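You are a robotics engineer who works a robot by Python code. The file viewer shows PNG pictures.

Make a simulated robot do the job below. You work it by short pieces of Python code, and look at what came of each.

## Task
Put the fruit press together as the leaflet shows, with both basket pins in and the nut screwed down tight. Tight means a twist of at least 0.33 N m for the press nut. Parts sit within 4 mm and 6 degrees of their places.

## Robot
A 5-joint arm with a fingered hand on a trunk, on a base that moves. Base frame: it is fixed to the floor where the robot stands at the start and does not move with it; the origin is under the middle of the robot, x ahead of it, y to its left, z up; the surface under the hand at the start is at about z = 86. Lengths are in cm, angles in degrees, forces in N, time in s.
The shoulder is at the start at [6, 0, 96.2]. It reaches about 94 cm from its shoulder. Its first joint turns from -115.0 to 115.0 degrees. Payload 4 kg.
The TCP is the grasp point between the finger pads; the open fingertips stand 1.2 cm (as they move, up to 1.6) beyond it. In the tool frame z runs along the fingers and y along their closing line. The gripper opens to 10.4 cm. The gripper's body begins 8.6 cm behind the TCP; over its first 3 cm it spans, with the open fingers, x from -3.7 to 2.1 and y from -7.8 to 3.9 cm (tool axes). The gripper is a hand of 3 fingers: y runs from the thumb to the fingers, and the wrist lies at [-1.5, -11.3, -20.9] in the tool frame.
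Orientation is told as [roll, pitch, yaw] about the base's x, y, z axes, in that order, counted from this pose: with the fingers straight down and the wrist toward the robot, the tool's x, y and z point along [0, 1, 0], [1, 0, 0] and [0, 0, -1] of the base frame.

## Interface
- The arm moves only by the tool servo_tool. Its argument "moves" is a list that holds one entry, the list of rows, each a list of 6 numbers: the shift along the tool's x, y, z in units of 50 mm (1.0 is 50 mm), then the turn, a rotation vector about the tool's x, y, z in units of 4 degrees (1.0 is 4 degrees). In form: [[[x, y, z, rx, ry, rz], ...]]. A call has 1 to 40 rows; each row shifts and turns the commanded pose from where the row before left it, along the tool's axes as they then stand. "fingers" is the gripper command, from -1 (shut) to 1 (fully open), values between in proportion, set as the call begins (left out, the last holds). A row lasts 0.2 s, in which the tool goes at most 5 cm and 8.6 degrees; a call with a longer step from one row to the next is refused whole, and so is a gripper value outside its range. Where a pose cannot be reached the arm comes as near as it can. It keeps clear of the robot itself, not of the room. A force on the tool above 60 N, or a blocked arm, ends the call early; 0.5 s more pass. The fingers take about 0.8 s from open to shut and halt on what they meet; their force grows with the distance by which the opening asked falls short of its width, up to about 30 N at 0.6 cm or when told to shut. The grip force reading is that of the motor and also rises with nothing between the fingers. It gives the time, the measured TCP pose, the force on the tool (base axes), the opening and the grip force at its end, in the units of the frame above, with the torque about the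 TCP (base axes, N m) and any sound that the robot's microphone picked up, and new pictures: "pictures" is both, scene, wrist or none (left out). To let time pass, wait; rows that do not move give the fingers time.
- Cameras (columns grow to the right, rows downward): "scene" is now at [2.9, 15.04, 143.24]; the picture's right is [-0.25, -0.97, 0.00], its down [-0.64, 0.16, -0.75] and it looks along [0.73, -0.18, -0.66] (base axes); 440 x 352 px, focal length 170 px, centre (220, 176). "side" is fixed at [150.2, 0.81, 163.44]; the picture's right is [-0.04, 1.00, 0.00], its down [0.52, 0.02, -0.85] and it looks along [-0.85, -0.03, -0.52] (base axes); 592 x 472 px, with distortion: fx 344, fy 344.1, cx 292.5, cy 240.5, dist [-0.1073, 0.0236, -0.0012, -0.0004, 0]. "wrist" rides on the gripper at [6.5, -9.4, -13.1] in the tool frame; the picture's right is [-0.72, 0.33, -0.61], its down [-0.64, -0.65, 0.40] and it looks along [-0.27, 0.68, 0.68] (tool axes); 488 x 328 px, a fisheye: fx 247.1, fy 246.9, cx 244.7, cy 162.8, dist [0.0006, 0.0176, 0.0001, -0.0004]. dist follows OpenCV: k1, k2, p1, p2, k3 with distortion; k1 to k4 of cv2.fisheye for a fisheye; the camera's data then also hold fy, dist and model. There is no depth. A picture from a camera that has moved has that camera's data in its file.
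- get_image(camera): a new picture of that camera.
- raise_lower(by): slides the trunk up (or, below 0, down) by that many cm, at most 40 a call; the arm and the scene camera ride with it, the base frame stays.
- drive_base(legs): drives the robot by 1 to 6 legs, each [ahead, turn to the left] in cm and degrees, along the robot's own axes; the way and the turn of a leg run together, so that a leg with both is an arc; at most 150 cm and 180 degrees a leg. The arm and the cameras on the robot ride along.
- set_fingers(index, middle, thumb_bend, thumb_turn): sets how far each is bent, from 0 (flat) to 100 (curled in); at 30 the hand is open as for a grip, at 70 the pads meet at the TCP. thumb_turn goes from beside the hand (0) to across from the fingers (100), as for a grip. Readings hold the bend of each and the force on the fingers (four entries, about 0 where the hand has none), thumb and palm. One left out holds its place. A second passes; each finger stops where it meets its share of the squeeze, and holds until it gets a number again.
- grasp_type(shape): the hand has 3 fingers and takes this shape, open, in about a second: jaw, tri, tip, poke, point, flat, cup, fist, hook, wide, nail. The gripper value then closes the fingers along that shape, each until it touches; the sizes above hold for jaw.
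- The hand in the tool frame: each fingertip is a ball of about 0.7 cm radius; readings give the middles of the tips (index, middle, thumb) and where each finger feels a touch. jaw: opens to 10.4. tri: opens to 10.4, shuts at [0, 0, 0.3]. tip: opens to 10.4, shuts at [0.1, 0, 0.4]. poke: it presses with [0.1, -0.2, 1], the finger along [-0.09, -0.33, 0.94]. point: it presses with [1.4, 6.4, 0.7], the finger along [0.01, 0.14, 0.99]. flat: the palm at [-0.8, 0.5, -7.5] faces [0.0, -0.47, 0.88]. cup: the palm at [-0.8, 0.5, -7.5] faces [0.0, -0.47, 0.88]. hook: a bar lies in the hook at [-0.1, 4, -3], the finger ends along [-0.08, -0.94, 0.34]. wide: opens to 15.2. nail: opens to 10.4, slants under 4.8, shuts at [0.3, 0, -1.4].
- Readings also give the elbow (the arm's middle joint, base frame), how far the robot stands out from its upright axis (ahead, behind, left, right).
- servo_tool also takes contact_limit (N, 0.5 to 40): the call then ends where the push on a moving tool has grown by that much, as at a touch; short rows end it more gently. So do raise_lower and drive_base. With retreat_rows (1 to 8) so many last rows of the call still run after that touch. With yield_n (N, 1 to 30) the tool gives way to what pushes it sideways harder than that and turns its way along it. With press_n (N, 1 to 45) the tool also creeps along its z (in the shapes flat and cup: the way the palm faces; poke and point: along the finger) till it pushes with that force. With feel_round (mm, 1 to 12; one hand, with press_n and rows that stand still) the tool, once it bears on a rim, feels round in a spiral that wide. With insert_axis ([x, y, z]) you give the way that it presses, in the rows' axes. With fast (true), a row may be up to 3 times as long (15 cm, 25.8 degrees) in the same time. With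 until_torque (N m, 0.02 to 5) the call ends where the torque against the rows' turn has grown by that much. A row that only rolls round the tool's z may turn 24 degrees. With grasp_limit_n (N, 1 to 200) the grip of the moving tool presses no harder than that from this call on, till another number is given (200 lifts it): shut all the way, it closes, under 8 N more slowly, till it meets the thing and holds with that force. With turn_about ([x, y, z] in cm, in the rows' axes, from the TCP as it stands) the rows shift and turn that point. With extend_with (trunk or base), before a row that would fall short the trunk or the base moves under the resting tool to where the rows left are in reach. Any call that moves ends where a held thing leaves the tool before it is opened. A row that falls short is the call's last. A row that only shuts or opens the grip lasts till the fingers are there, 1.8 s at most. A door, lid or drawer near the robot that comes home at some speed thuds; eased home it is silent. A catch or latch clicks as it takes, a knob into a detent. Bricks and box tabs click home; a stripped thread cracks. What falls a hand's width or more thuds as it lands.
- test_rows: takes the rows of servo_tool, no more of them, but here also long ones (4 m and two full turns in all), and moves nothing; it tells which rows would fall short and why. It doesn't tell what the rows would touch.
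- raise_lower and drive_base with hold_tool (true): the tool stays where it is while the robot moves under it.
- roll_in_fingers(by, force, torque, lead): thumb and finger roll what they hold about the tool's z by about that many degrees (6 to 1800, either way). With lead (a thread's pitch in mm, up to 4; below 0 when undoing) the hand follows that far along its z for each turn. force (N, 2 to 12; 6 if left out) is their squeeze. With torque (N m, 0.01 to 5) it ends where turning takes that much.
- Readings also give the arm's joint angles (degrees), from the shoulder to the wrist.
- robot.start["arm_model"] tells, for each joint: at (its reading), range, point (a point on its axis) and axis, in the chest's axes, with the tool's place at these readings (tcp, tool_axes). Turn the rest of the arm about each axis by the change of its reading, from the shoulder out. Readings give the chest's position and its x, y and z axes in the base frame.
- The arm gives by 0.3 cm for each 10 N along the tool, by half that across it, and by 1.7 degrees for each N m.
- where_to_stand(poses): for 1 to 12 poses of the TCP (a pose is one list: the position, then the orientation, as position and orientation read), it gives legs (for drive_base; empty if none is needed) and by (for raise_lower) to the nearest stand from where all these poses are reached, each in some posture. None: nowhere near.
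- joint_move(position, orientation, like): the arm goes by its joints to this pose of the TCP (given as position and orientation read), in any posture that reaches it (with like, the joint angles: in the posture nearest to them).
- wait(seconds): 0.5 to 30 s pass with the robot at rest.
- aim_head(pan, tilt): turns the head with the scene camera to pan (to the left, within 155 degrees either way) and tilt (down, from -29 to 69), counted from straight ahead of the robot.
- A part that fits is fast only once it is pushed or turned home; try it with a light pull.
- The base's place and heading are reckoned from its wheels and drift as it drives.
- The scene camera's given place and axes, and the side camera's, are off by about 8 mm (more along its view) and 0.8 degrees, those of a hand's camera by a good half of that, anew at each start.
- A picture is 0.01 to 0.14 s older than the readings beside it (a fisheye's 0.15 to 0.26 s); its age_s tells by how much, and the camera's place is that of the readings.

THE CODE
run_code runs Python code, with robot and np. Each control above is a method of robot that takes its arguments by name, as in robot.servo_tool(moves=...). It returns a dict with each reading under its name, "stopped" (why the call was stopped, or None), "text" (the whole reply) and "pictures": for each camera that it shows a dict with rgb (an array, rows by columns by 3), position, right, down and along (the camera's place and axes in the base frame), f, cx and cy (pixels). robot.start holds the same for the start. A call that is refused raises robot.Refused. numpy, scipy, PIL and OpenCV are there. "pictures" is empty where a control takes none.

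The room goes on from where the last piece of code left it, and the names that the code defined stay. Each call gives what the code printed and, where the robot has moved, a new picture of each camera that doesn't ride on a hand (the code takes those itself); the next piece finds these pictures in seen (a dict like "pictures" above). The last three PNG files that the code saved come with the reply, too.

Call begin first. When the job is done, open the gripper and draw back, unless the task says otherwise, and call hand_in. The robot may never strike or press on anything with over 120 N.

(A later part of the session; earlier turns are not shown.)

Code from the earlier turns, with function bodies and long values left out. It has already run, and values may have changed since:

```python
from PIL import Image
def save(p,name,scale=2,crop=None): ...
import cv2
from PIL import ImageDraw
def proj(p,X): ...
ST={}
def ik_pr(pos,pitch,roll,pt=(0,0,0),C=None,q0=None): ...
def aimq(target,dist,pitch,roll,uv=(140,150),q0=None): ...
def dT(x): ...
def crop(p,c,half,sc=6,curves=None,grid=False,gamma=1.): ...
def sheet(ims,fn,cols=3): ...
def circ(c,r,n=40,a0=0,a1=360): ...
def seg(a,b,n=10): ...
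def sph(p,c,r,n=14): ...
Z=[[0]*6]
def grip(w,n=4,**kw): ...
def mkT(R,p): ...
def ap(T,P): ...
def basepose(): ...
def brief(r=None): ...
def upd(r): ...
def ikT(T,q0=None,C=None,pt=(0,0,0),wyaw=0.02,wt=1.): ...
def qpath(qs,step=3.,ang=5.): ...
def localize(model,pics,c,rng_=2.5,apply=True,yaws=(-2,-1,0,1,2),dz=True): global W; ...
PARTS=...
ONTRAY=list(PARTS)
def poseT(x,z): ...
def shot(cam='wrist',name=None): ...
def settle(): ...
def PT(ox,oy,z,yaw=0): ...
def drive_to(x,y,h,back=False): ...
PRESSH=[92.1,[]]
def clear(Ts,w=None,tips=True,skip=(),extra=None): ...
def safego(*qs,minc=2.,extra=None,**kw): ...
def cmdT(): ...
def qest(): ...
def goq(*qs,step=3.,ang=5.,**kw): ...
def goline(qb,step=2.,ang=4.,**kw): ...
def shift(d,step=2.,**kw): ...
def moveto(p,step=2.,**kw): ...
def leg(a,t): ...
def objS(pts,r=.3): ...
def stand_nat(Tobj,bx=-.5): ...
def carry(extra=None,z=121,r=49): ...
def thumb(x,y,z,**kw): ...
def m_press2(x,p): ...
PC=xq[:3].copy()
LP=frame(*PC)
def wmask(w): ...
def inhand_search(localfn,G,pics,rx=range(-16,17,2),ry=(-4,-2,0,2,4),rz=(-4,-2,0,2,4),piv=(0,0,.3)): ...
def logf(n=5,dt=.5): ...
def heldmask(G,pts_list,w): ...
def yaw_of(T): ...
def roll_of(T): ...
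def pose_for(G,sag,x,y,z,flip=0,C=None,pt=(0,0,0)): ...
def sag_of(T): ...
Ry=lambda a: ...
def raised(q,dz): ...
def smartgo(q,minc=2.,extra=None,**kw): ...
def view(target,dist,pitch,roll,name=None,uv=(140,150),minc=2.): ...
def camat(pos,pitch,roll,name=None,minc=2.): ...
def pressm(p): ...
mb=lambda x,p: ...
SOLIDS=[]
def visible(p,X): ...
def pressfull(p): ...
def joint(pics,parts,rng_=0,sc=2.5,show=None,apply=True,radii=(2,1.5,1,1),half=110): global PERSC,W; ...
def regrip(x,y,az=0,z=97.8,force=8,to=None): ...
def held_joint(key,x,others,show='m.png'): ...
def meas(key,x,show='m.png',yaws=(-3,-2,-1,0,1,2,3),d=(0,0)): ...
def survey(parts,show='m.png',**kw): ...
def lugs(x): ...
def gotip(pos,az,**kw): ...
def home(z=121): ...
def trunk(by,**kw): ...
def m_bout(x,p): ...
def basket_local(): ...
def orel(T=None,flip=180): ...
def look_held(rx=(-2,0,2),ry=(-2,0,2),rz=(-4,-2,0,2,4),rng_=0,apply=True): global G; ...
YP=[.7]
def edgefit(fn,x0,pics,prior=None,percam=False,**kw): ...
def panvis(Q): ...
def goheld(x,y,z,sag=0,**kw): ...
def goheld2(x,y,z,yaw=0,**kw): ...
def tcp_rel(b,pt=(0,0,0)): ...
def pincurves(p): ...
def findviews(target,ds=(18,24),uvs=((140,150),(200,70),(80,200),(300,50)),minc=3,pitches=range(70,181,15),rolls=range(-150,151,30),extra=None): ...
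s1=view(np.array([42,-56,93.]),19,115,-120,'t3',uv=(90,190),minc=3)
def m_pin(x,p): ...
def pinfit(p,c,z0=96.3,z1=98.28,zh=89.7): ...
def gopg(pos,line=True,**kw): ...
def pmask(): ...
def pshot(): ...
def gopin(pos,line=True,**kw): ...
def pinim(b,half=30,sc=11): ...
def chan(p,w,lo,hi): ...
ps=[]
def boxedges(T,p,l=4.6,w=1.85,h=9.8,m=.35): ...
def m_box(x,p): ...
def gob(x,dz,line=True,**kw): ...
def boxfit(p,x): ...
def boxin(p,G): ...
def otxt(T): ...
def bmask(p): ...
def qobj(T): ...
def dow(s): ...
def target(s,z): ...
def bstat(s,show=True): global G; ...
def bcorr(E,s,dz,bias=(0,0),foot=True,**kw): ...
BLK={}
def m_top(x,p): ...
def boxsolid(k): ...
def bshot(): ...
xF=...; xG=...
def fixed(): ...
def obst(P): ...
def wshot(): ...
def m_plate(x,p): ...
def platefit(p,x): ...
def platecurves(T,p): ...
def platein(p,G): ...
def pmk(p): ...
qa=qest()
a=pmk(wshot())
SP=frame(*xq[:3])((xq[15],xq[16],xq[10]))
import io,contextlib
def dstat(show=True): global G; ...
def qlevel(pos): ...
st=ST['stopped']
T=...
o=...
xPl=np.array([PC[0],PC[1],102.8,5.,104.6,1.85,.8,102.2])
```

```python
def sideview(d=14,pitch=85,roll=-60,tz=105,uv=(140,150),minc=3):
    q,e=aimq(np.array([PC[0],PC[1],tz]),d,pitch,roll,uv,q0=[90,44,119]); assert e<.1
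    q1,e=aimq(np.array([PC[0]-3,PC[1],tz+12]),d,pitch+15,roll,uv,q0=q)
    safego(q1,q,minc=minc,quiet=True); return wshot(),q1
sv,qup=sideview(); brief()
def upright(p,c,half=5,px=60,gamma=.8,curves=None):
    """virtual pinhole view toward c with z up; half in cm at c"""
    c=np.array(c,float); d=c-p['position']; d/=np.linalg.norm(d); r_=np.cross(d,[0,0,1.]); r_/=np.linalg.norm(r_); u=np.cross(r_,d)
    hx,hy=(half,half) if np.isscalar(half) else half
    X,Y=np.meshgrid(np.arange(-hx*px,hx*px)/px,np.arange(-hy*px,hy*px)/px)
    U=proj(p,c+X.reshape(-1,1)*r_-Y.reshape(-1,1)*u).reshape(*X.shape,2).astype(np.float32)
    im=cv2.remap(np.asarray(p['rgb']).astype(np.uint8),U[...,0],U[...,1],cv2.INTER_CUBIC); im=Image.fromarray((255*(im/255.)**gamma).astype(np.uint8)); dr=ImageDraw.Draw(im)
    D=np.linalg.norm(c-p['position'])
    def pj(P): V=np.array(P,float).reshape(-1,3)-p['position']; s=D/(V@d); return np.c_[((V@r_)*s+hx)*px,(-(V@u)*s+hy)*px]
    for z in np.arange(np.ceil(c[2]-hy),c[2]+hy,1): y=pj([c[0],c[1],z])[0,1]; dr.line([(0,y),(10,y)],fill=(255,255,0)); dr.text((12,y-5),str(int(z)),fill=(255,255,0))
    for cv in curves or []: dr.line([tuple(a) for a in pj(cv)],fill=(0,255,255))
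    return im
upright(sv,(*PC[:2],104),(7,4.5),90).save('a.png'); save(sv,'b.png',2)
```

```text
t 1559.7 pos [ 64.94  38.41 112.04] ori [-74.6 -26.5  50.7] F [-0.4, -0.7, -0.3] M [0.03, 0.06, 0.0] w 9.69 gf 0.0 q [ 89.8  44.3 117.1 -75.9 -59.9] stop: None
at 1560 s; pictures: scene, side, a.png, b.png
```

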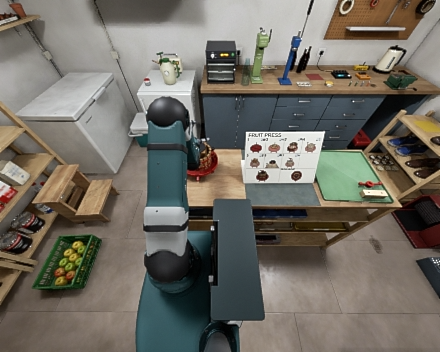

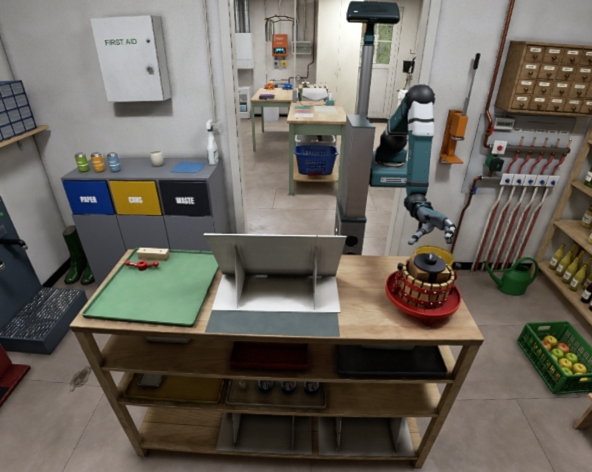

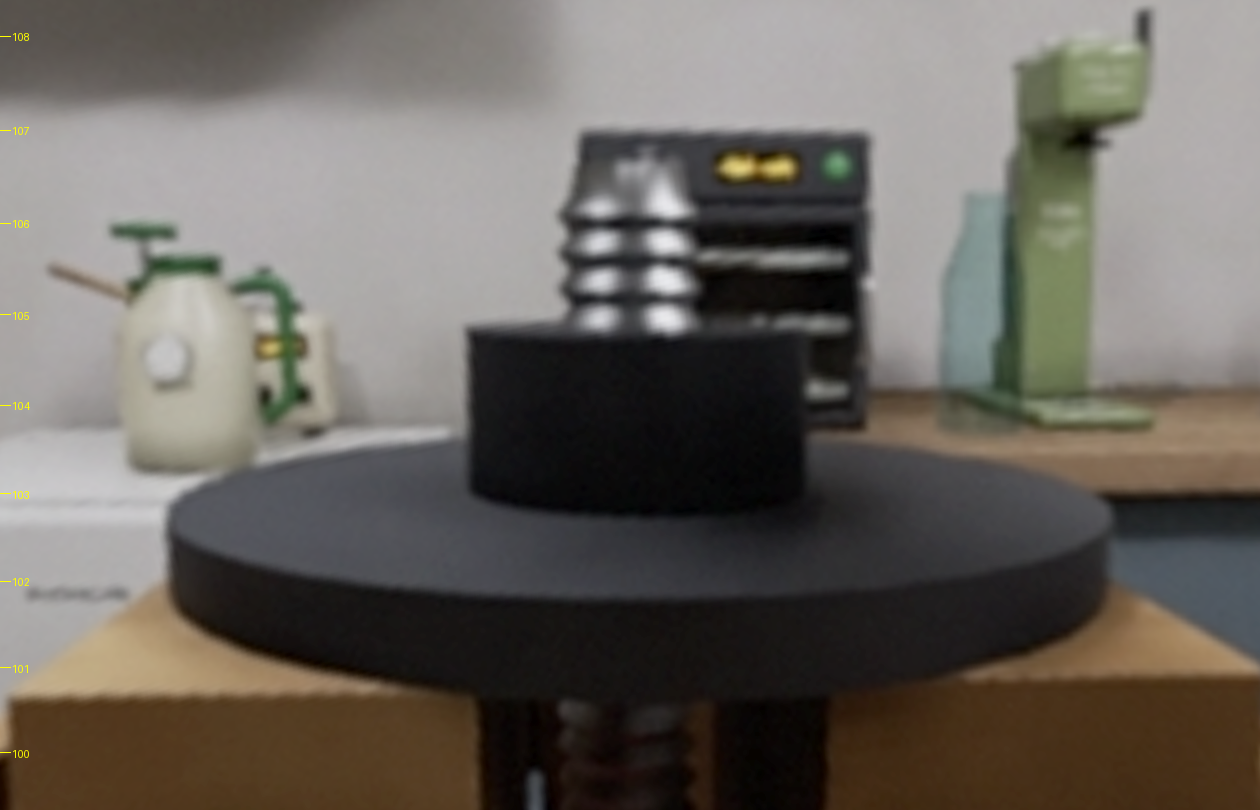

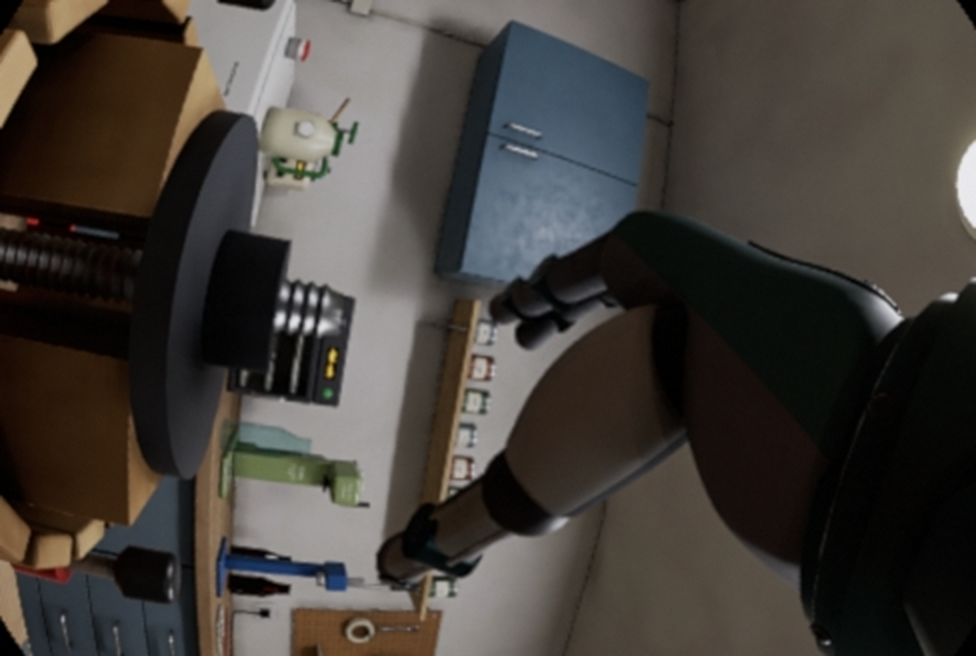

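```python
safego(qup,minc=3,quiet=True)
q,e=ik_pr(np.array([50.,40,124]),143,0,q0=[90,0,120]); safego(q,minc=3,quiet=True)
PRESSH[1][-1]=(1.9,104.9); PRESSH[1][-2]=(5.1,103.0)
home()
drive_to(0,-46,0,back=True)
upd(robot.aim_head(pan=-15,tilt=55))
a=view((50,-58,88),34,165,0,'t1'); b=view((53,-61,88),30,155,10,'t2')
HOL=[(40.79,-54.39,90.12),(40.58,-61.55,90.12)]
def traym(p): return sum([PARTS[k][0](PARTS[k][1],p) for k in ONTRAY],[])+[circ(h,.38,10) for h in HOL]
localize(traym,[a,b],(47,-60),rng_=3)
sheet([crop(p,(46,-60,88),(110,110),3,curves=traym(p)) for p in(a,b)],'a.png',2)
```

```text
base [ -0.62 -44.8   -1.26] t 1579.1
fit [-0.74  0.78 -1.25 -0.15] sd [0.05 0.05 0.14 0.06] n [62, 69] med 0.34
base now [ -0.18 -46.6    0.09]
at 1586 s; pictures: scene, side, a.png
```

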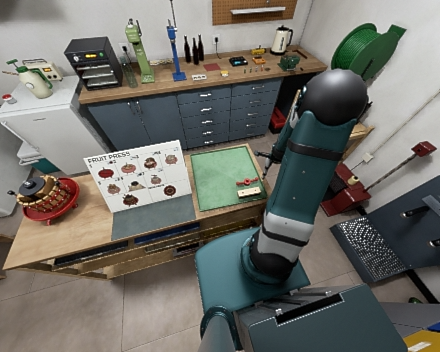

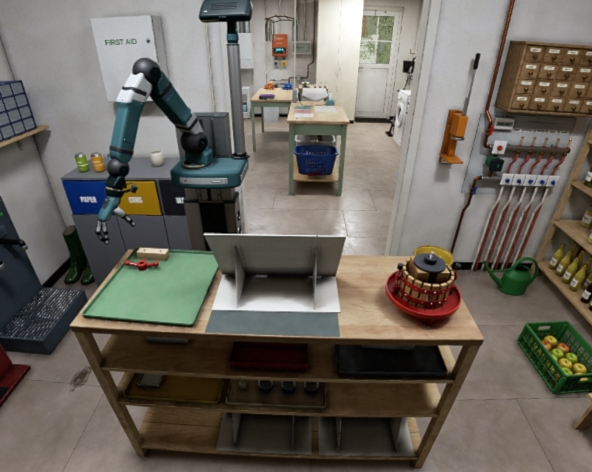

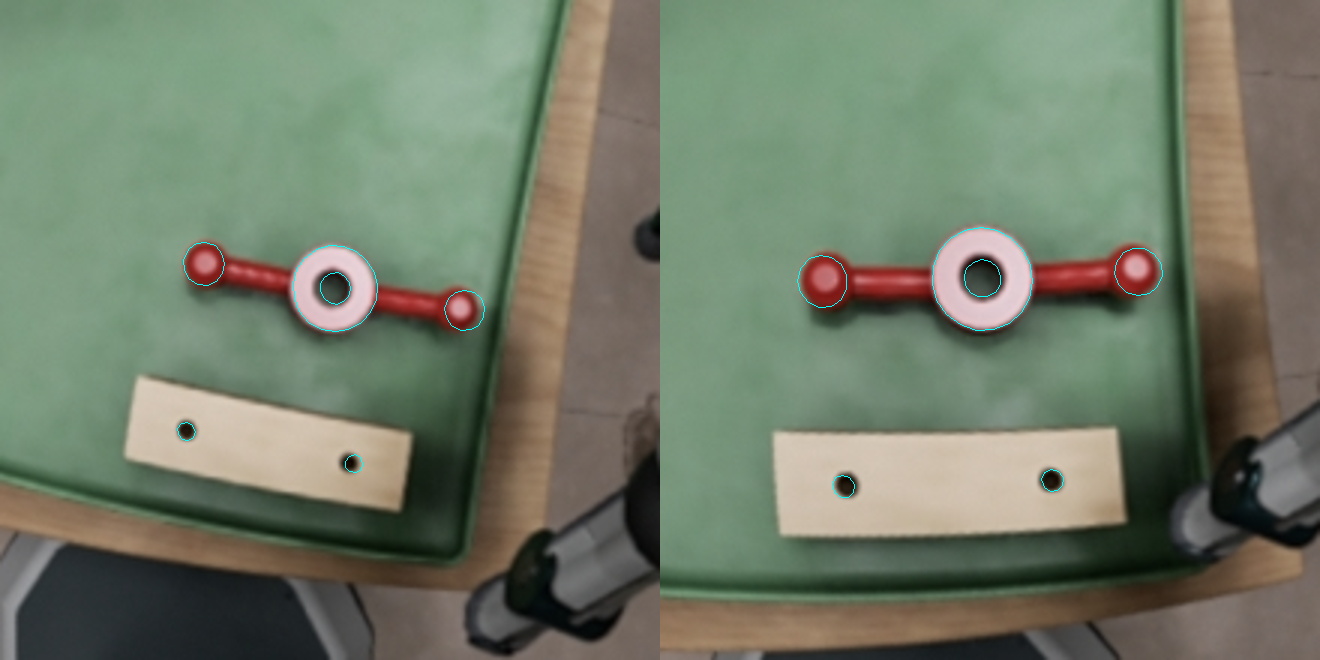

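```python
xN=np.array(PARTS['N'][1]); print(xN)
def cylsil(cam,a,b,r,n=8):
    a,b=np.array(a,float),np.array(b,float); u=np.cross(b-a,(a+b)/2-cam); u/=np.linalg.norm(u); return [seg(a+s*r*u,b+s*r*u,n) for s in(1,-1)]
ND=dict(h=2.3,rh=1.88,ri=.7,db=5.92,zb=2.4,rb=.9,z1=1.4,z2=2.0,rr=.55)
def nutlocal(cam,d=None):
    d=ND if d is None else d; v=np.degrees(np.arctan2(cam[1],cam[0])); q=dict(position=cam); o=[]
    if cam[2]>d['h']: o+=[circ((0,0,d['h']),d['rh'],28),circ((0,0,d['h']),d['ri'],14)]
    else: o+=[circ((0,0,d['h']),d['rh'],12,v-70,v+70)]
    o+=[circ((0,0,0),d['rh'],10,v-50,v+50)]
    for s in(1,-1):
        o+=cylsil(cam,(0,s*2.7,d['z1']),(0,s*4.6,d['z2']),d['rr']); o.append(sph(q,(0,s*d['db'],d['zb']),d['rb'],16))
    return o
def nutcurves(T,p,d=None): return [ap(T,c) for c in nutlocal(ap(np.linalg.inv(T),p['position']),d)]
def m_nutfull(x,p): return nutcurves(poseT(x,x[3]),p,dict(zip(ND,x[4:])))
grip(5.2,4); pics=[]
gopg([xN[0],xN[1],99],line=False,quiet=True); pics.append(wshot())
gopg([xN[0],xN[1],92.5],quiet=True); pics.append(wshot())
x0=np.r_[xN[:3],86.6,list(ND.values())]
x=edgefit(m_nutfull,x0,pics+[a,b,s1,ps[0],ps[3]],radii=(3,2,1.5,1),prior=[1,1,2,.1]+[.3]*9,percam=True)
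sheet([crop(p,(x[0],x[1],88),80,4,gamma=.7,curves=m_nutfull(x,p)) for p in pics]+[upright(s1,(x[0],x[1],88),(8,4),40,curves=m_nutfull(x,s1)),upright(s1,(x[0],x[1],88),(8,4),40)],'a.png',2); brief()
```

```text
[ 47.84 -59.74   0.91  88.85   1.88   0.69   5.92  89.02   0.91]
fit [ 47.83 -59.67   0.9   86.73   2.15   1.88   0.76   5.68   2.25   0.96   1.25   1.68   0.58] sd [0.03 0.03 0.07 0.06 0.03 0.01 0.01 0.02 0.03 0.01 0.04 0.04 0.01] n [81, 61, 116, 115, 80, 113, 114] med 0.2
t 1591.3 pos [ 47.88 -59.54  92.84] ori [  0.    0.1 -19.7] F [-0.2, -0.4, -0.7] M [0.03, 0.02, 0.01] w 5.15 gf 0.1 q [ 19.9  38.2 134.3 -29.5   0. ] stop: None
at 1591 s; pictures: scene, side, a.png
```

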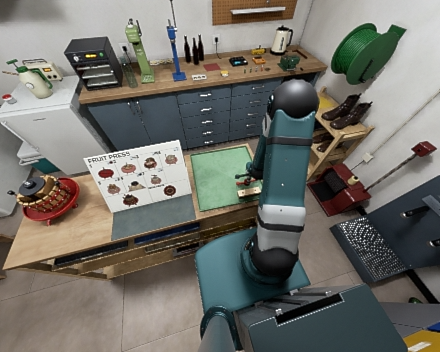

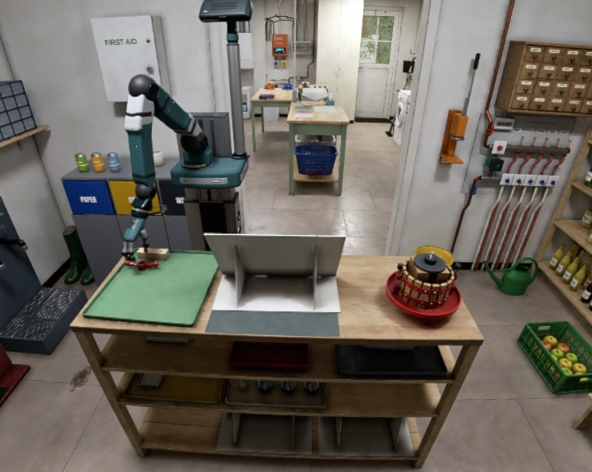

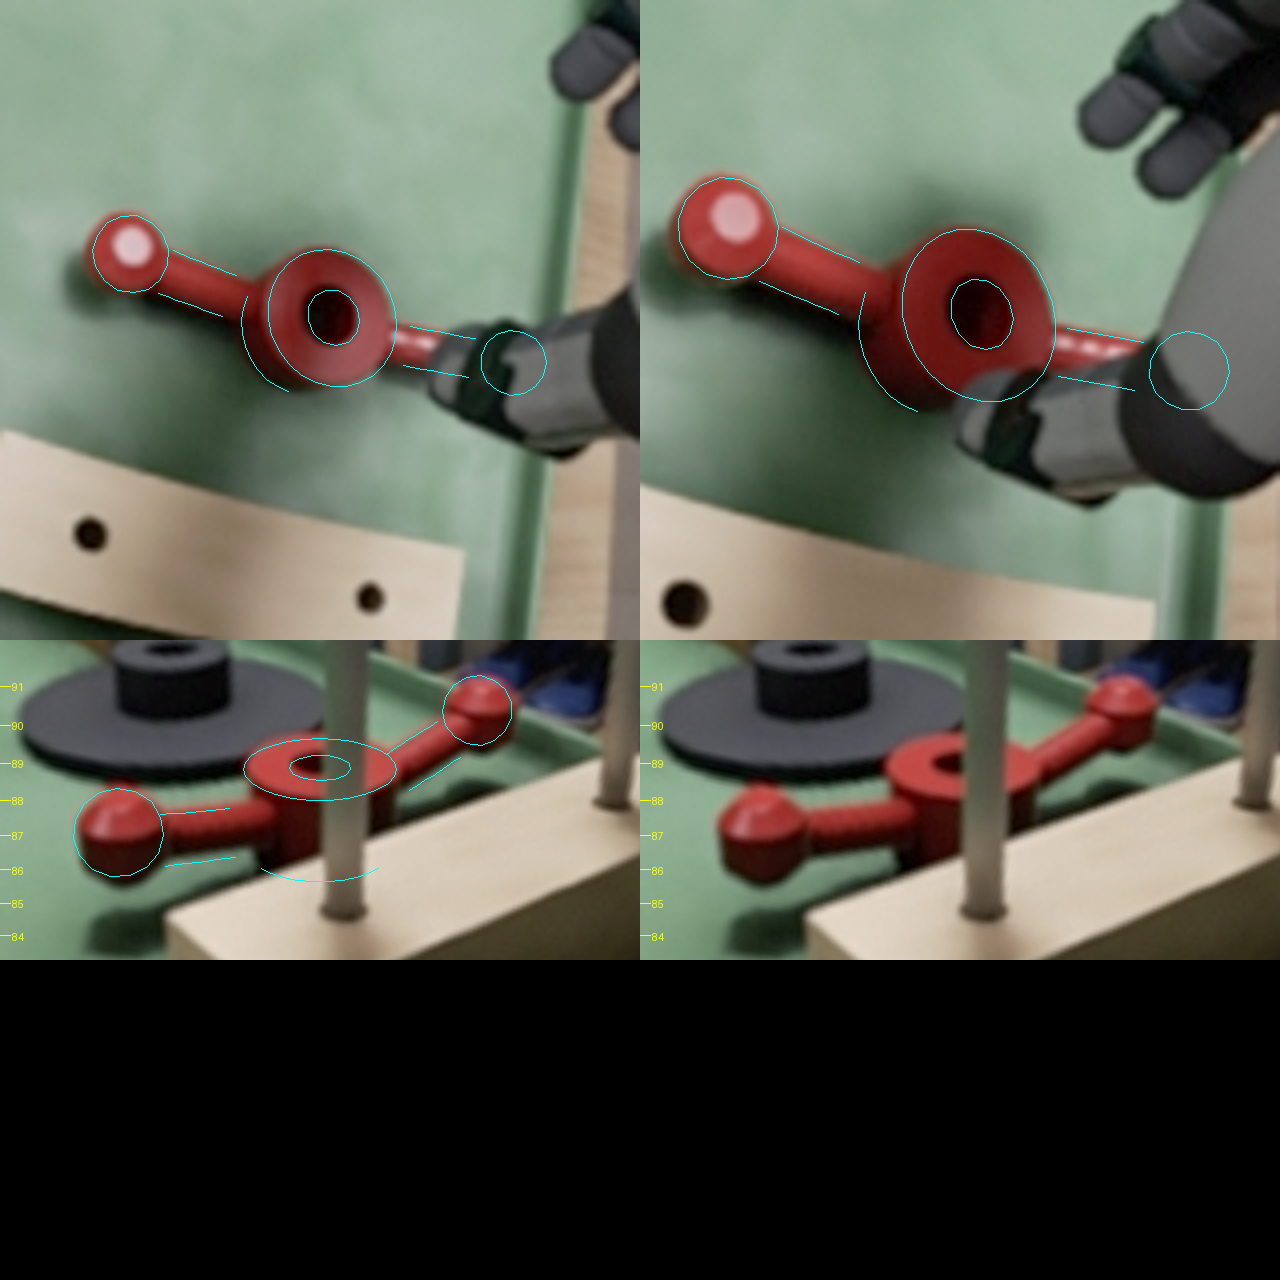

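```python
ND=dict(h=2.2,rh=1.88,ri=.76,db=5.7,zb=2.28,rb=.98,z1=1.3,z2=1.75,rr=.58)
def nutfit(p,x,pz=.15):
    f=lambda v,p:nutcurves(poseT(v,v[3]),p)
    return edgefit(f,x[:4],[p],radii=(4,3,2,1.5),prior=[1,1,3,pz])
xn=nutfit(pics[1],np.r_[x[:3],86.65]); e=ap(np.linalg.inv(pics[1]['tcp']),(xn[0],xn[1],xn[3]+1.3)); print(e)
d=pics[1]['tcp'][:3,:3]@(e-[-.25,0,.35]); shift([d[0],d[1],0],step=.3,quiet=True); shift([0,0,d[2]],step=.6,contact_limit=3)
p=wshot(); xn=nutfit(p,xn); e=ap(np.linalg.inv(p['tcp']),(xn[0],xn[1],xn[3]+1.3)); print(e,ST['mean force'],ST['finger forces'],ST['fingertips'])
sheet([crop(p,(xn[0],xn[1],88),90,4,gamma=.7,curves=nutcurves(poseT(xn,xn[3]),p))],'a.png',2)
```

```text
fit [ 47.88 -59.62   1.25  86.57] sd [0.03 0.03 0.22 0.07] n [67] med 0.19
[-0.14 -0.03  4.93]
t 1594.0 pos [ 47.78 -59.48  88.27] ori [  0.1   0.1 -19.6] F [0.0, 0.4, 0.5] M [0.01, -0.04, 0.03] w 5.15 gf 0.1 q [ 19.8  46.9 131.3 -35.2   0.1] stop: None 
   meas-cmd [-0.15 -0.06  0.  ] [ 0.12  0.06 -0.36]
fit [ 47.86 -59.7    1.7   86.69] sd [0.04 0.03 0.32 0.06] n [49] med 0.31
[-0.19  0.07  0.35] [-0.14, 0.38, 0.06] [0.0, 0.0, 0.0, 0.0, 0.0, 0.0] [[0.61, 3.31, 0.42], [-1.11, 3.3, 0.3], [0.0, -3.45, 0.31]]
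at 1595 s; pictures: scene, side, a.png
```

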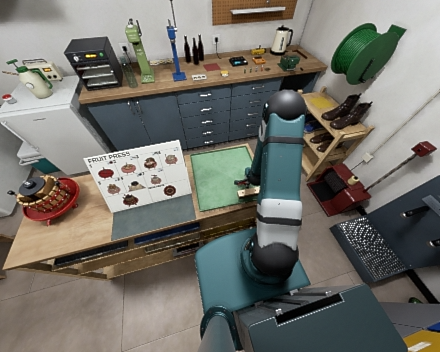

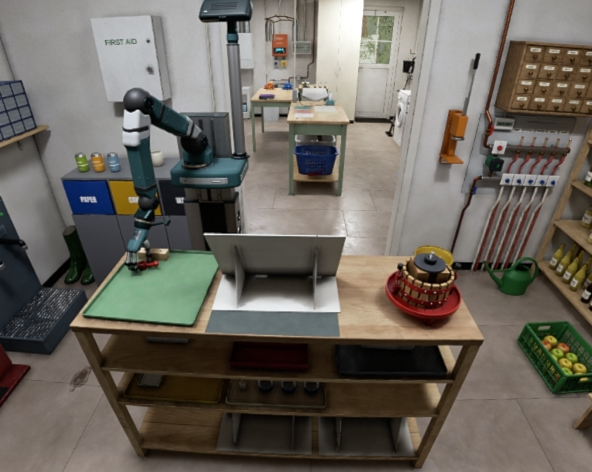

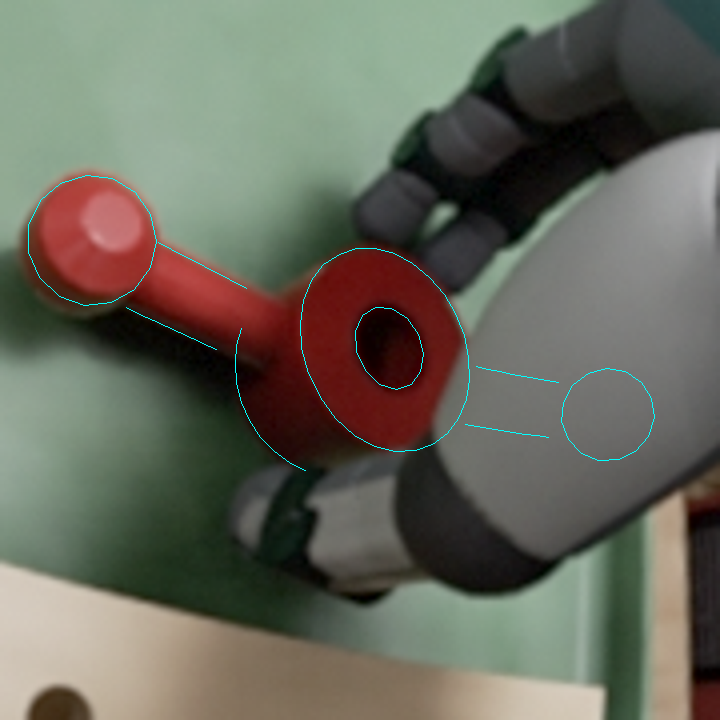

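```python
r=upd(robot.servo_tool(moves=[Z*8],fingers=-1,grasp_limit_n=13)); logf(2)
p=wshot(); xn=nutfit(p,xn); G=np.linalg.inv(p['tcp'])@poseT(xn,xn[3]); print(G[:3,3]); G0=G.copy()
assert min(ST['finger forces'][:2])>1.5
shift([0,0,1.2],step=.3); logf(3,1)
def nutin(p,G):
    f=lambda v,p:nutcurves(p['tcp']@G@dT(v),p)
    v=edgefit(f,np.zeros(6),[p],radii=(3,2,1.5,1),prior=(.3,.3,.15,2,2,3)); return G@dT(v)
G0f=nutin(p,G0); print('rest',otxt(p['tcp']@G0f),G0f[:3,3])
p2=wshot(); G=nutin(p2,G); print(otxt(p2['tcp']@G),G[:3,3]); pN0=p
sheet([crop(q_,(220,190),80,4,gamma=.7,curves=nutcurves(q_['tcp']@G0,q_)) for q_ in(p,p2)],'a.png',2)
```

```text
1598.0 3.2 8.8 [5.5, 2.4] 7.6 [[0.73, 2.23, 0.47], [-1.09, 2.37, 0.44], [0.03, -2.34, 0.22]] [59.0, 58.0, 57.0, 100.0] [1.0, -0.5, -0.4] [0.03, -0.01, -0.01]
1598.5 3.2 9.0 [5.3, 2.3] 7.6 [[0.73, 2.23, 0.47], [-1.09, 2.37, 0.44], [0.03, -2.34, 0.22]] [59.0, 58.0, 57.0, 100.0] [0.0, 0.5, -1.0] [0.02, 0.0, -0.02]
fit [ 47.82 -59.66   2.77  86.81] sd [0.05 0.04 0.52 0.08] n [40] med 0.23
[-0.17  0.01  1.52]
t 1600.5 pos [ 47.95 -59.47  89.59] ori [  0.1   0.2 -19.6] F [0.2, 0.4, -1.6] M [0.01, 0.01, 0.01] w 3.1 gf 13.0 q [ 19.6  44.6 132.3 -33.8   0.2] stop: None 
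   meas-cmd [ 0.02 -0.04  0.12] [ 0.16  0.16 -0.37]
1601.5 3.1 13.1 [7.7, 3.5] 11.4 [[0.61, 2.16, 0.38], [-1.07, 2.17, 0.26], [0.14, -2.29, 0.34]] [59.0, 59.0, 58.0, 100.0] [-0.7, -0.1, -2.6] [0.01, -0.01, 0.01]
1602.5 3.1 13.2 [7.7, 3.4] 11.4 [[0.61, 2.16, 0.38], [-1.07, 2.17, 0.26], [0.14, -2.29, 0.34]] [59.0, 59.0, 58.0, 100.0] [0.6, -0.2, -2.8] [-0.03, 0.01, -0.01]
1603.5 3.1 13.3 [7.7, 3.5] 11.4 [[0.61, 2.16, 0.38], [-1.07, 2.17, 0.26], [0.14, -2.29, 0.34]] [59.0, 59.0, 58.0, 100.0] [-0.1, -0.2, -2.7] [0.01, 0.01, 0.01]
fit [-0.01  0.15  0.05  1.33 -2.39 -0.15] sd [0.04 0.05 0.07 0.67 1.36 0.59] n [37] med 0.15
rest (array([ 47.8 , -59.52,  86.86]), 'tilt', array([-2.3, -1.4]), 'yaw', np.float64(2.6)) [-0.04 -0.05  1.48]
fit [ 0.1  -0.14 -0.1  -0.6  -0.46 -0.76] sd [0.05 0.06 0.08 0.73 1.66 0.85] n [36] med 0.27
(array([ 48.04, -59.62,  87.84]), 'tilt', array([-0.5,  0.4]), 'yaw', np.float64(2.1)) [-0.26  0.15  1.63]
at 1604 s; pictures: scene, side, a.png
```

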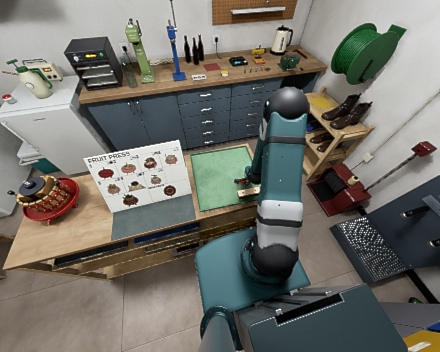

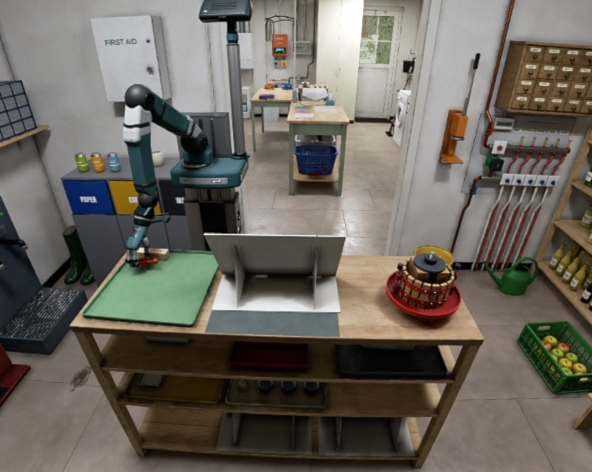

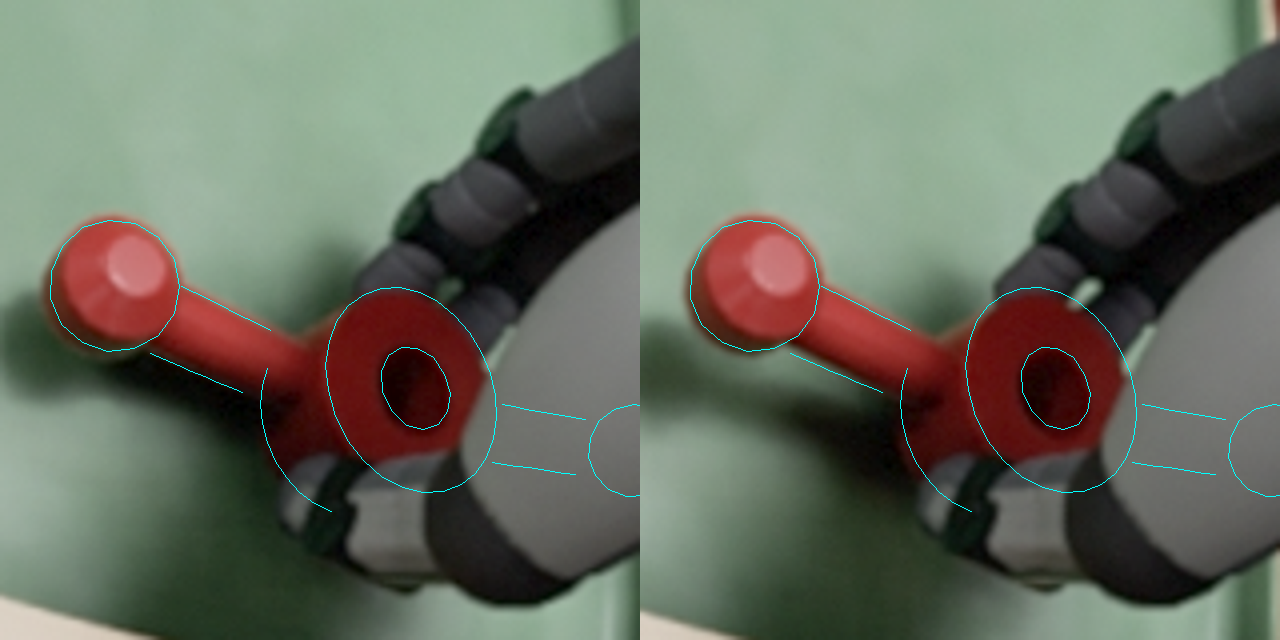

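```python
ONTRAY.remove('N'); G=mkT(G0[:3,:3],(-.22,0.02,1.65))
NUTP=np.vstack([seg((0,-6.7,2.2),(0,6.7,2.2),9),seg((0,-5.7,1.3),(0,5.7,1.3),5),circ((0,0,0),1.9,7)])
def nutin(p,G):
    f=lambda v,p:nutcurves(p['tcp']@G@dT(v),p)
    v=edgefit(f,np.zeros(6),[p],radii=(3,2,1.5,1),prior=(.3,.3,.02,.7,.5,3)); return G@dT(v)
G=nutin(p2,G); print(otxt(p2['tcp']@G),G[:3,3])
shift([0,0,5],step=.7,quiet=True); shift([3,2,18],step=1.5,quiet=True)
carry(extra=objS(NUTP,.7),z=120); logf(1)
drive_to(0.3,34.5,90); upd(robot.aim_head(pan=-90,tilt=52)); logf(1)
p=wshot(); G=nutin(p,G); print(otxt(p['tcp']@G),G[:3,3])
def nmk(p):
    p['mask']=heldmask(G,[np.vstack([circ((0,0,0),1.9,20),circ((0,0,2.2),1.9,20)])]+[np.vstack([circ((0,s*5.7,z),1.05,12) for z in(1.8,3.2)]+[circ((0,s*2,z),.6,8) for z in(.7,1.7)]) for s in(1,-1)],ST['grip_width']); return p
def m_plate2(x,p): return m_plate(x,p)[:5]
xPl=np.array([PC[0]+.02,PC[1]-.08,103.0,5.,104.8,1.85,.8,102.25])
def fixed(): return [(mb,xF,()),(mb,xG,())]+[(m_top,x,()) for x in BLK.values()]
q,e=ikT(PT(-6,-6,118)@np.linalg.inv(G),[90,10,110,20,0]); print(q,e)
qa=qest(); qa[0]=q[0]
safego(qa,q,extra=objS(NUTP,.7),quiet=True); a=nmk(wshot())
safego(qobj(PT(1,-9,114)),extra=objS(NUTP,.7),quiet=True); b=nmk(wshot())
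YP[0]=.7
o=joint([a,b],fixed()+[(m_plate2,xPl,(0,1,2,4))],rng_=3,show='m.png'); print(ST['finger forces'],o[-1])
```

```text
fit [ 0.07 -0.05 -0.    0.03  0.01 -0.73] sd [0.04 0.04 0.02 0.51 0.49 0.54] n [33] med 0.29
(array([ 48.  , -59.58,  87.82]), 'tilt', array([-0. , -0.2]), 'yaw', np.float64(2.2)) [-0.24  0.1   1.65]
1611.4 3.06 13.2 [6.5, 3.3] 10.2 [[0.61, 2.16, 0.38], [-1.04, 2.23, 0.42], [0.06, -2.31, 0.33]] [60.0, 59.0, 58.0, 100.0] [0.2, 0.1, -2.8] [0.03, 0.0, 0.0]
NEW stops so far 1
NEW stopped in leg 1 the robot was blocked (the scanner: something stands in the base's way); the commanded pose is now the measured one
Traceback (most recent call last):
  File "code182", line 9, in <module>
    drive_to(0.3,34.5,90); upd(robot.aim_head(pan=-90,tilt=52)); logf(1)
    ~~~~~~~~^^^^^^^^^^^^^
  File "code41", line 13, in drive_to
    b=basepose(); leg((np.array([x,y])-b[:2])@(Rz(b[2])[:2,0]),0)
                  ~~~^^^^^^^^^^^^^^^^^^^^^^^^^^^^^^^^^^^^^^^^^^^^
  File "code48", line 24, in leg
    def leg(a,t): CMD[0]=None; _leg(a,t)
                               ~~~~^^^^^
  File "code41", line 3, in leg
    r=upd(robot.drive_base(legs=[[float(a),float(t)]])); assert not r['stopped'],r['stopped']
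                                                                ^^^^^^^^^^^^^^^^
AssertionError: stopped in leg 1: the robot was blocked (the scanner: something stands in the base's way); the commanded pose is now the measured one
at 1624 s; pictures: scene, side
```

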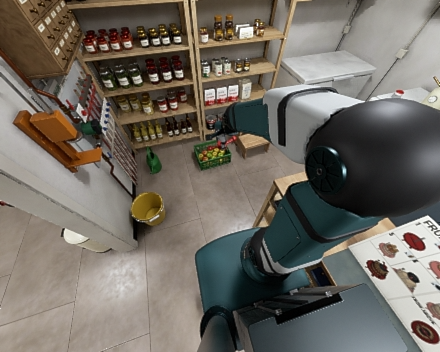

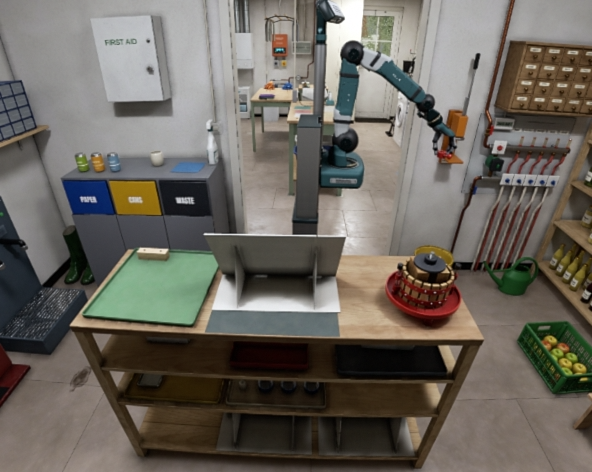

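```python
print(ST['text']); print(basepose())
upd(robot.aim_head(pan=-90,tilt=69)); sc_=shot('scene'); save(sc_,'b.png',2.5)
q,e=ikT(PT(-6,-6,118)@np.linalg.inv(G),[70,10,110,20,0]); print(q,e)
qa=qest(); qa[0]=q[0]
print(clear(qpath([qa,q]),extra=objS(NUTP,.7)))
```

```text
time: 1623.9
position: [1.68, 63.09, 119.93]
orientation: [0.1, -0.1, 86.4]
contact_force: [-0.3, 1.2, -2.1]
moment: [-0.02, 0.0, 0.0]
grip_width: 3.0
grasp_force: 12.8
shape: jaw
bend: [59.0, 59.0, 58.0, 100.0]
finger forces: [6.5, 4.5, 0.0, 0.0, 10.5, 0.0]
fingertips: [[0.5, 2.08, 0.41], [-1.13, 2.22, 0.3], [0.0, -2.23, 0.29]]
touch: [[0.29, 1.69, 0.3], [-0.96, 1.79, 0.35], [-0.13, -1.66, 0.22]]
joint angles: [-0.1, -5.5, 0.0, 130.7, 0.0, 17.7, 0.1]
elbow: [0.78, 20.49, 158.17]
trunk travel left (down, up): [-75.4, 23.6]
robot x, y, heading: [0.06, 14.02, 86.4]
stands out: [55.0, 28.6, 32.6, 32.6]
chest position: [0.18, 14.02, 124.06]
chest axes: [[0.0619, 0.9981, -0.0002], [-0.9981, 0.0619, -0.0001], [-0.0001, 0.0002, 1.0]]
head pan, tilt: [-15.0, 54.9]
stops so far: 1
stopped in leg 1: the robot was blocked (the scanner: something stands in the base's way); the commanded pose is now the measured one
[ 0.97 11.35 88.69]
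[ 72.16  19.12 100.62  23.2    0.03] [ 0.    0.02 37.03]
{}
at 1626 s; pictures: scene, side, b.png
```

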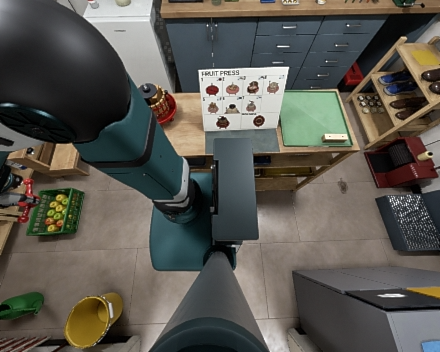

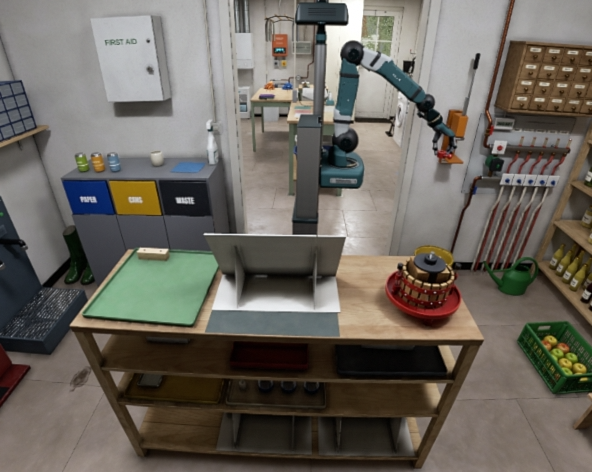

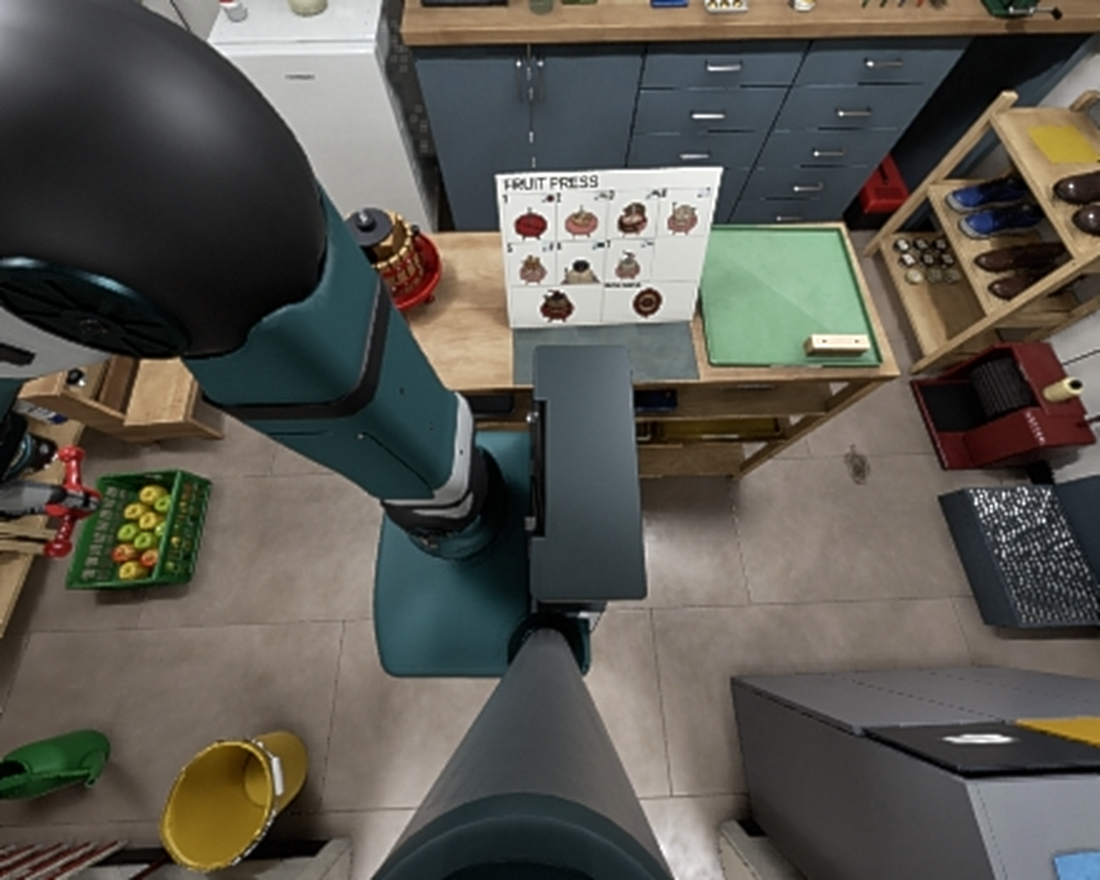

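```python
p=wshot(); G=nutin(p,G); print(otxt(p['tcp']@G),G[:3,3])
def nmk(p):
    p['mask']=heldmask(G,[np.vstack([circ((0,0,0),1.9,20),circ((0,0,2.2),1.9,20)])]+[np.vstack([circ((0,s*5.7,z),1.05,12) for z in(1.8,3.2)]+[circ((0,s*2,z),.6,8) for z in(.7,1.7)]) for s in(1,-1)],ST['grip_width']); return p
def m_plate2(x,p): return m_plate(x,p)[:5]
xPl=np.array([PC[0]+.02,PC[1]-.08,103.0,5.,104.8,1.85,.8,102.25])
safego(qa,q,extra=objS(NUTP,.7),quiet=True); a=nmk(wshot())
safego(qobj(PT(1,-9,116)),extra=objS(NUTP,.7),quiet=True); b=nmk(wshot())
YP[0]=1.5
o=joint([a,b],fixed()+[(m_plate2,xPl,(0,1,2,4))],rng_=3.5,show='m.png'); print(ST['finger forces'],o[-1])
```

```text
fit [-0.12 -0.13 -0.    0.95 -0.08 -3.94] sd [0.05 0.04 0.02 0.52 0.49 0.7 ] n [25] med 0.17
(array([  0.86,  60.47, 118.24]), 'tilt', array([1. , 0.1]), 'yaw', np.float64(106.5)) [-0.4   0.03  1.65]
fit [-1.73 -0.32  1.06  0.04] sd [0.04 0.04 0.07 0.04] n [420, 470] med 0.29
base now [ 2.15 12.79 87.63]
percam [[-0.13, 0.03, 0.09, 0.13, 0.07, -0.04], [0.09, 0.0, -0.04, 0.03, 0.08, 0.07]] med 0.25
world [ 0.05  0.03 -0.01  0.05] base [ 2.11 12.75 87.64]
  rel [ 0.01 -0.02] -0.01
  rel [0.07 0.12] -179.96
  rel [ 0.09 -3.27] -1.51
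  rel [0.1 3.1] -1.68
  rel [ 0.04 -0.12] 101.88
[5.5, 4.4, 0.0, 0.0, 9.7, 0.0] [ 62.94  41.3  103.1    5.   104.5    1.85   0.8  102.25]
at 1634 s; pictures: scene, side, m.png
```

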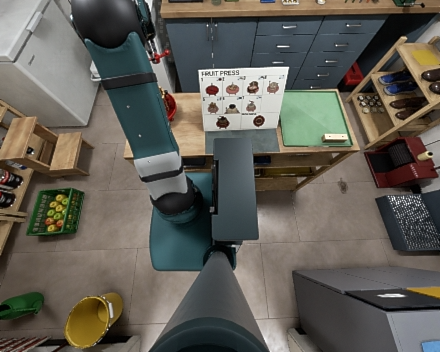

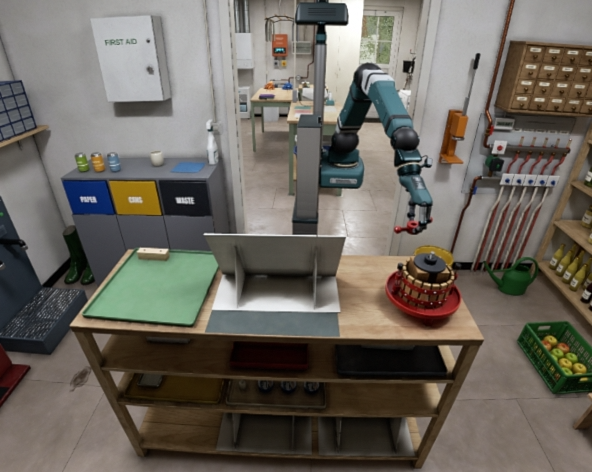

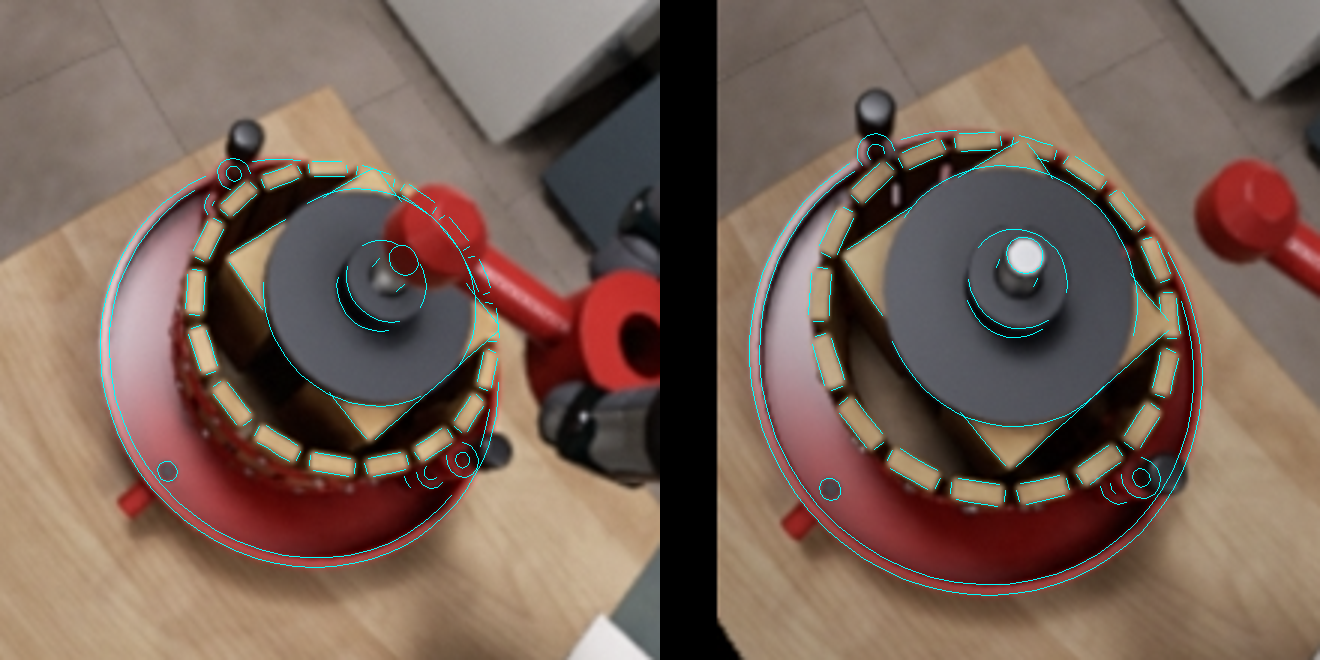

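```python
xPl[:2]=o[-1][:2]; xPl[2]=103.05; xPl[4]=104.75
def fixed(): return [(mb,xF,()),(mb,xG,())]+[(m_top,x,()) for x in BLK.values()]+[(m_plate2,xPl,())]
def nutin(p,G):
    f=lambda v,p:nutcurves(p['tcp']@G@dT(v),p)
    v=edgefit(f,np.zeros(6),[p],radii=(4,3,2,1.5,1),prior=(.3,.3,.05,1.5,.7,3)); return G@dT(v)
def nstat(show=True):
    global G
    p=wshot(); G=nutin(p,G); nmk(p)
    with contextlib.redirect_stdout(io.StringIO()): joint([p],fixed())
    T=p['tcp']@G
    print('nut - tip',(T[:3,3]-SP).round(2),'tilt',np.degrees(T[:2,2]).round(1),'yaw',round(np.degrees(np.arctan2(T[1,0],T[0,0])),1),'G',G[:3,3].round(2),'F',ST['mean force'],ST['finger forces'],ST['fingertips'])
    if show:
        cs=pressfull(p)+sum([f(y,p) for f,y,_ in fixed()],[]); cc=[]
        for c in cs:
            ok=visible(p,c); cc+=[c[i:i+2] for i in range(len(c)-1) if ok[i] and ok[i+1]]
        sheet([crop(p,(205,200),85,3.9,gamma=.8),crop(p,(205,200),85,3.9,gamma=.8,curves=cc+nutcurves(T,p))],'a.png',2)
    return p,T
def gonut(pos,**kw):
    q,e=ik_pr(np.array(pos,float),143,0,pt=G[:3,3],q0=qest()); assert e<.1; return goline(q,**kw)
b['mask']=wmask(ST['grip_width']); b.pop('vis',None); G=nutin(b,G)
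YP[0]=.15
gonut(SP+[0,0,4],quiet=True); gonut(SP+[0,0,1.6],step=.6,contact_limit=3); p,T=nstat()
```

```text
fit [-0.27  0.01 -0.    0.25  0.08 -2.85] sd [0.07 0.04 0.05 0.69 0.69 1.09] n [17] med 0.13
t 1637.8 pos [ 63.16  41.96 109.93] ori [-0.1  0.  19.6] F [-0.1, 0.5, -2.4] M [0.01, -0.01, 0.03] w 2.89 gf 12.7 q [68.1 35.9 91.3 15.8 -0.2] stop: None 
   meas-cmd [ 0.21  0.02 -0.12] [-0.1  -0.05 -0.03]
fit [ 0.32  0.04 -0.01  1.4  -0.11  1.29] sd [0.05 0.05 0.05 0.6  0.69 0.77] n [29] med 0.18
nut - tip [0.39 0.27 1.47] tilt [ 1.5 -1.9] yaw 36.0 G [-0.34  0.07  1.67] F [0.19, -0.35, -2.86] [5.0, 4.9, 0.0, 0.0, 9.9, 0.0] [[0.57, 1.9, 0.41], [-1.09, 2.25, 0.39], [-0.07, -2.12, 0.24]]
at 1638 s; pictures: scene, side, a.png
```

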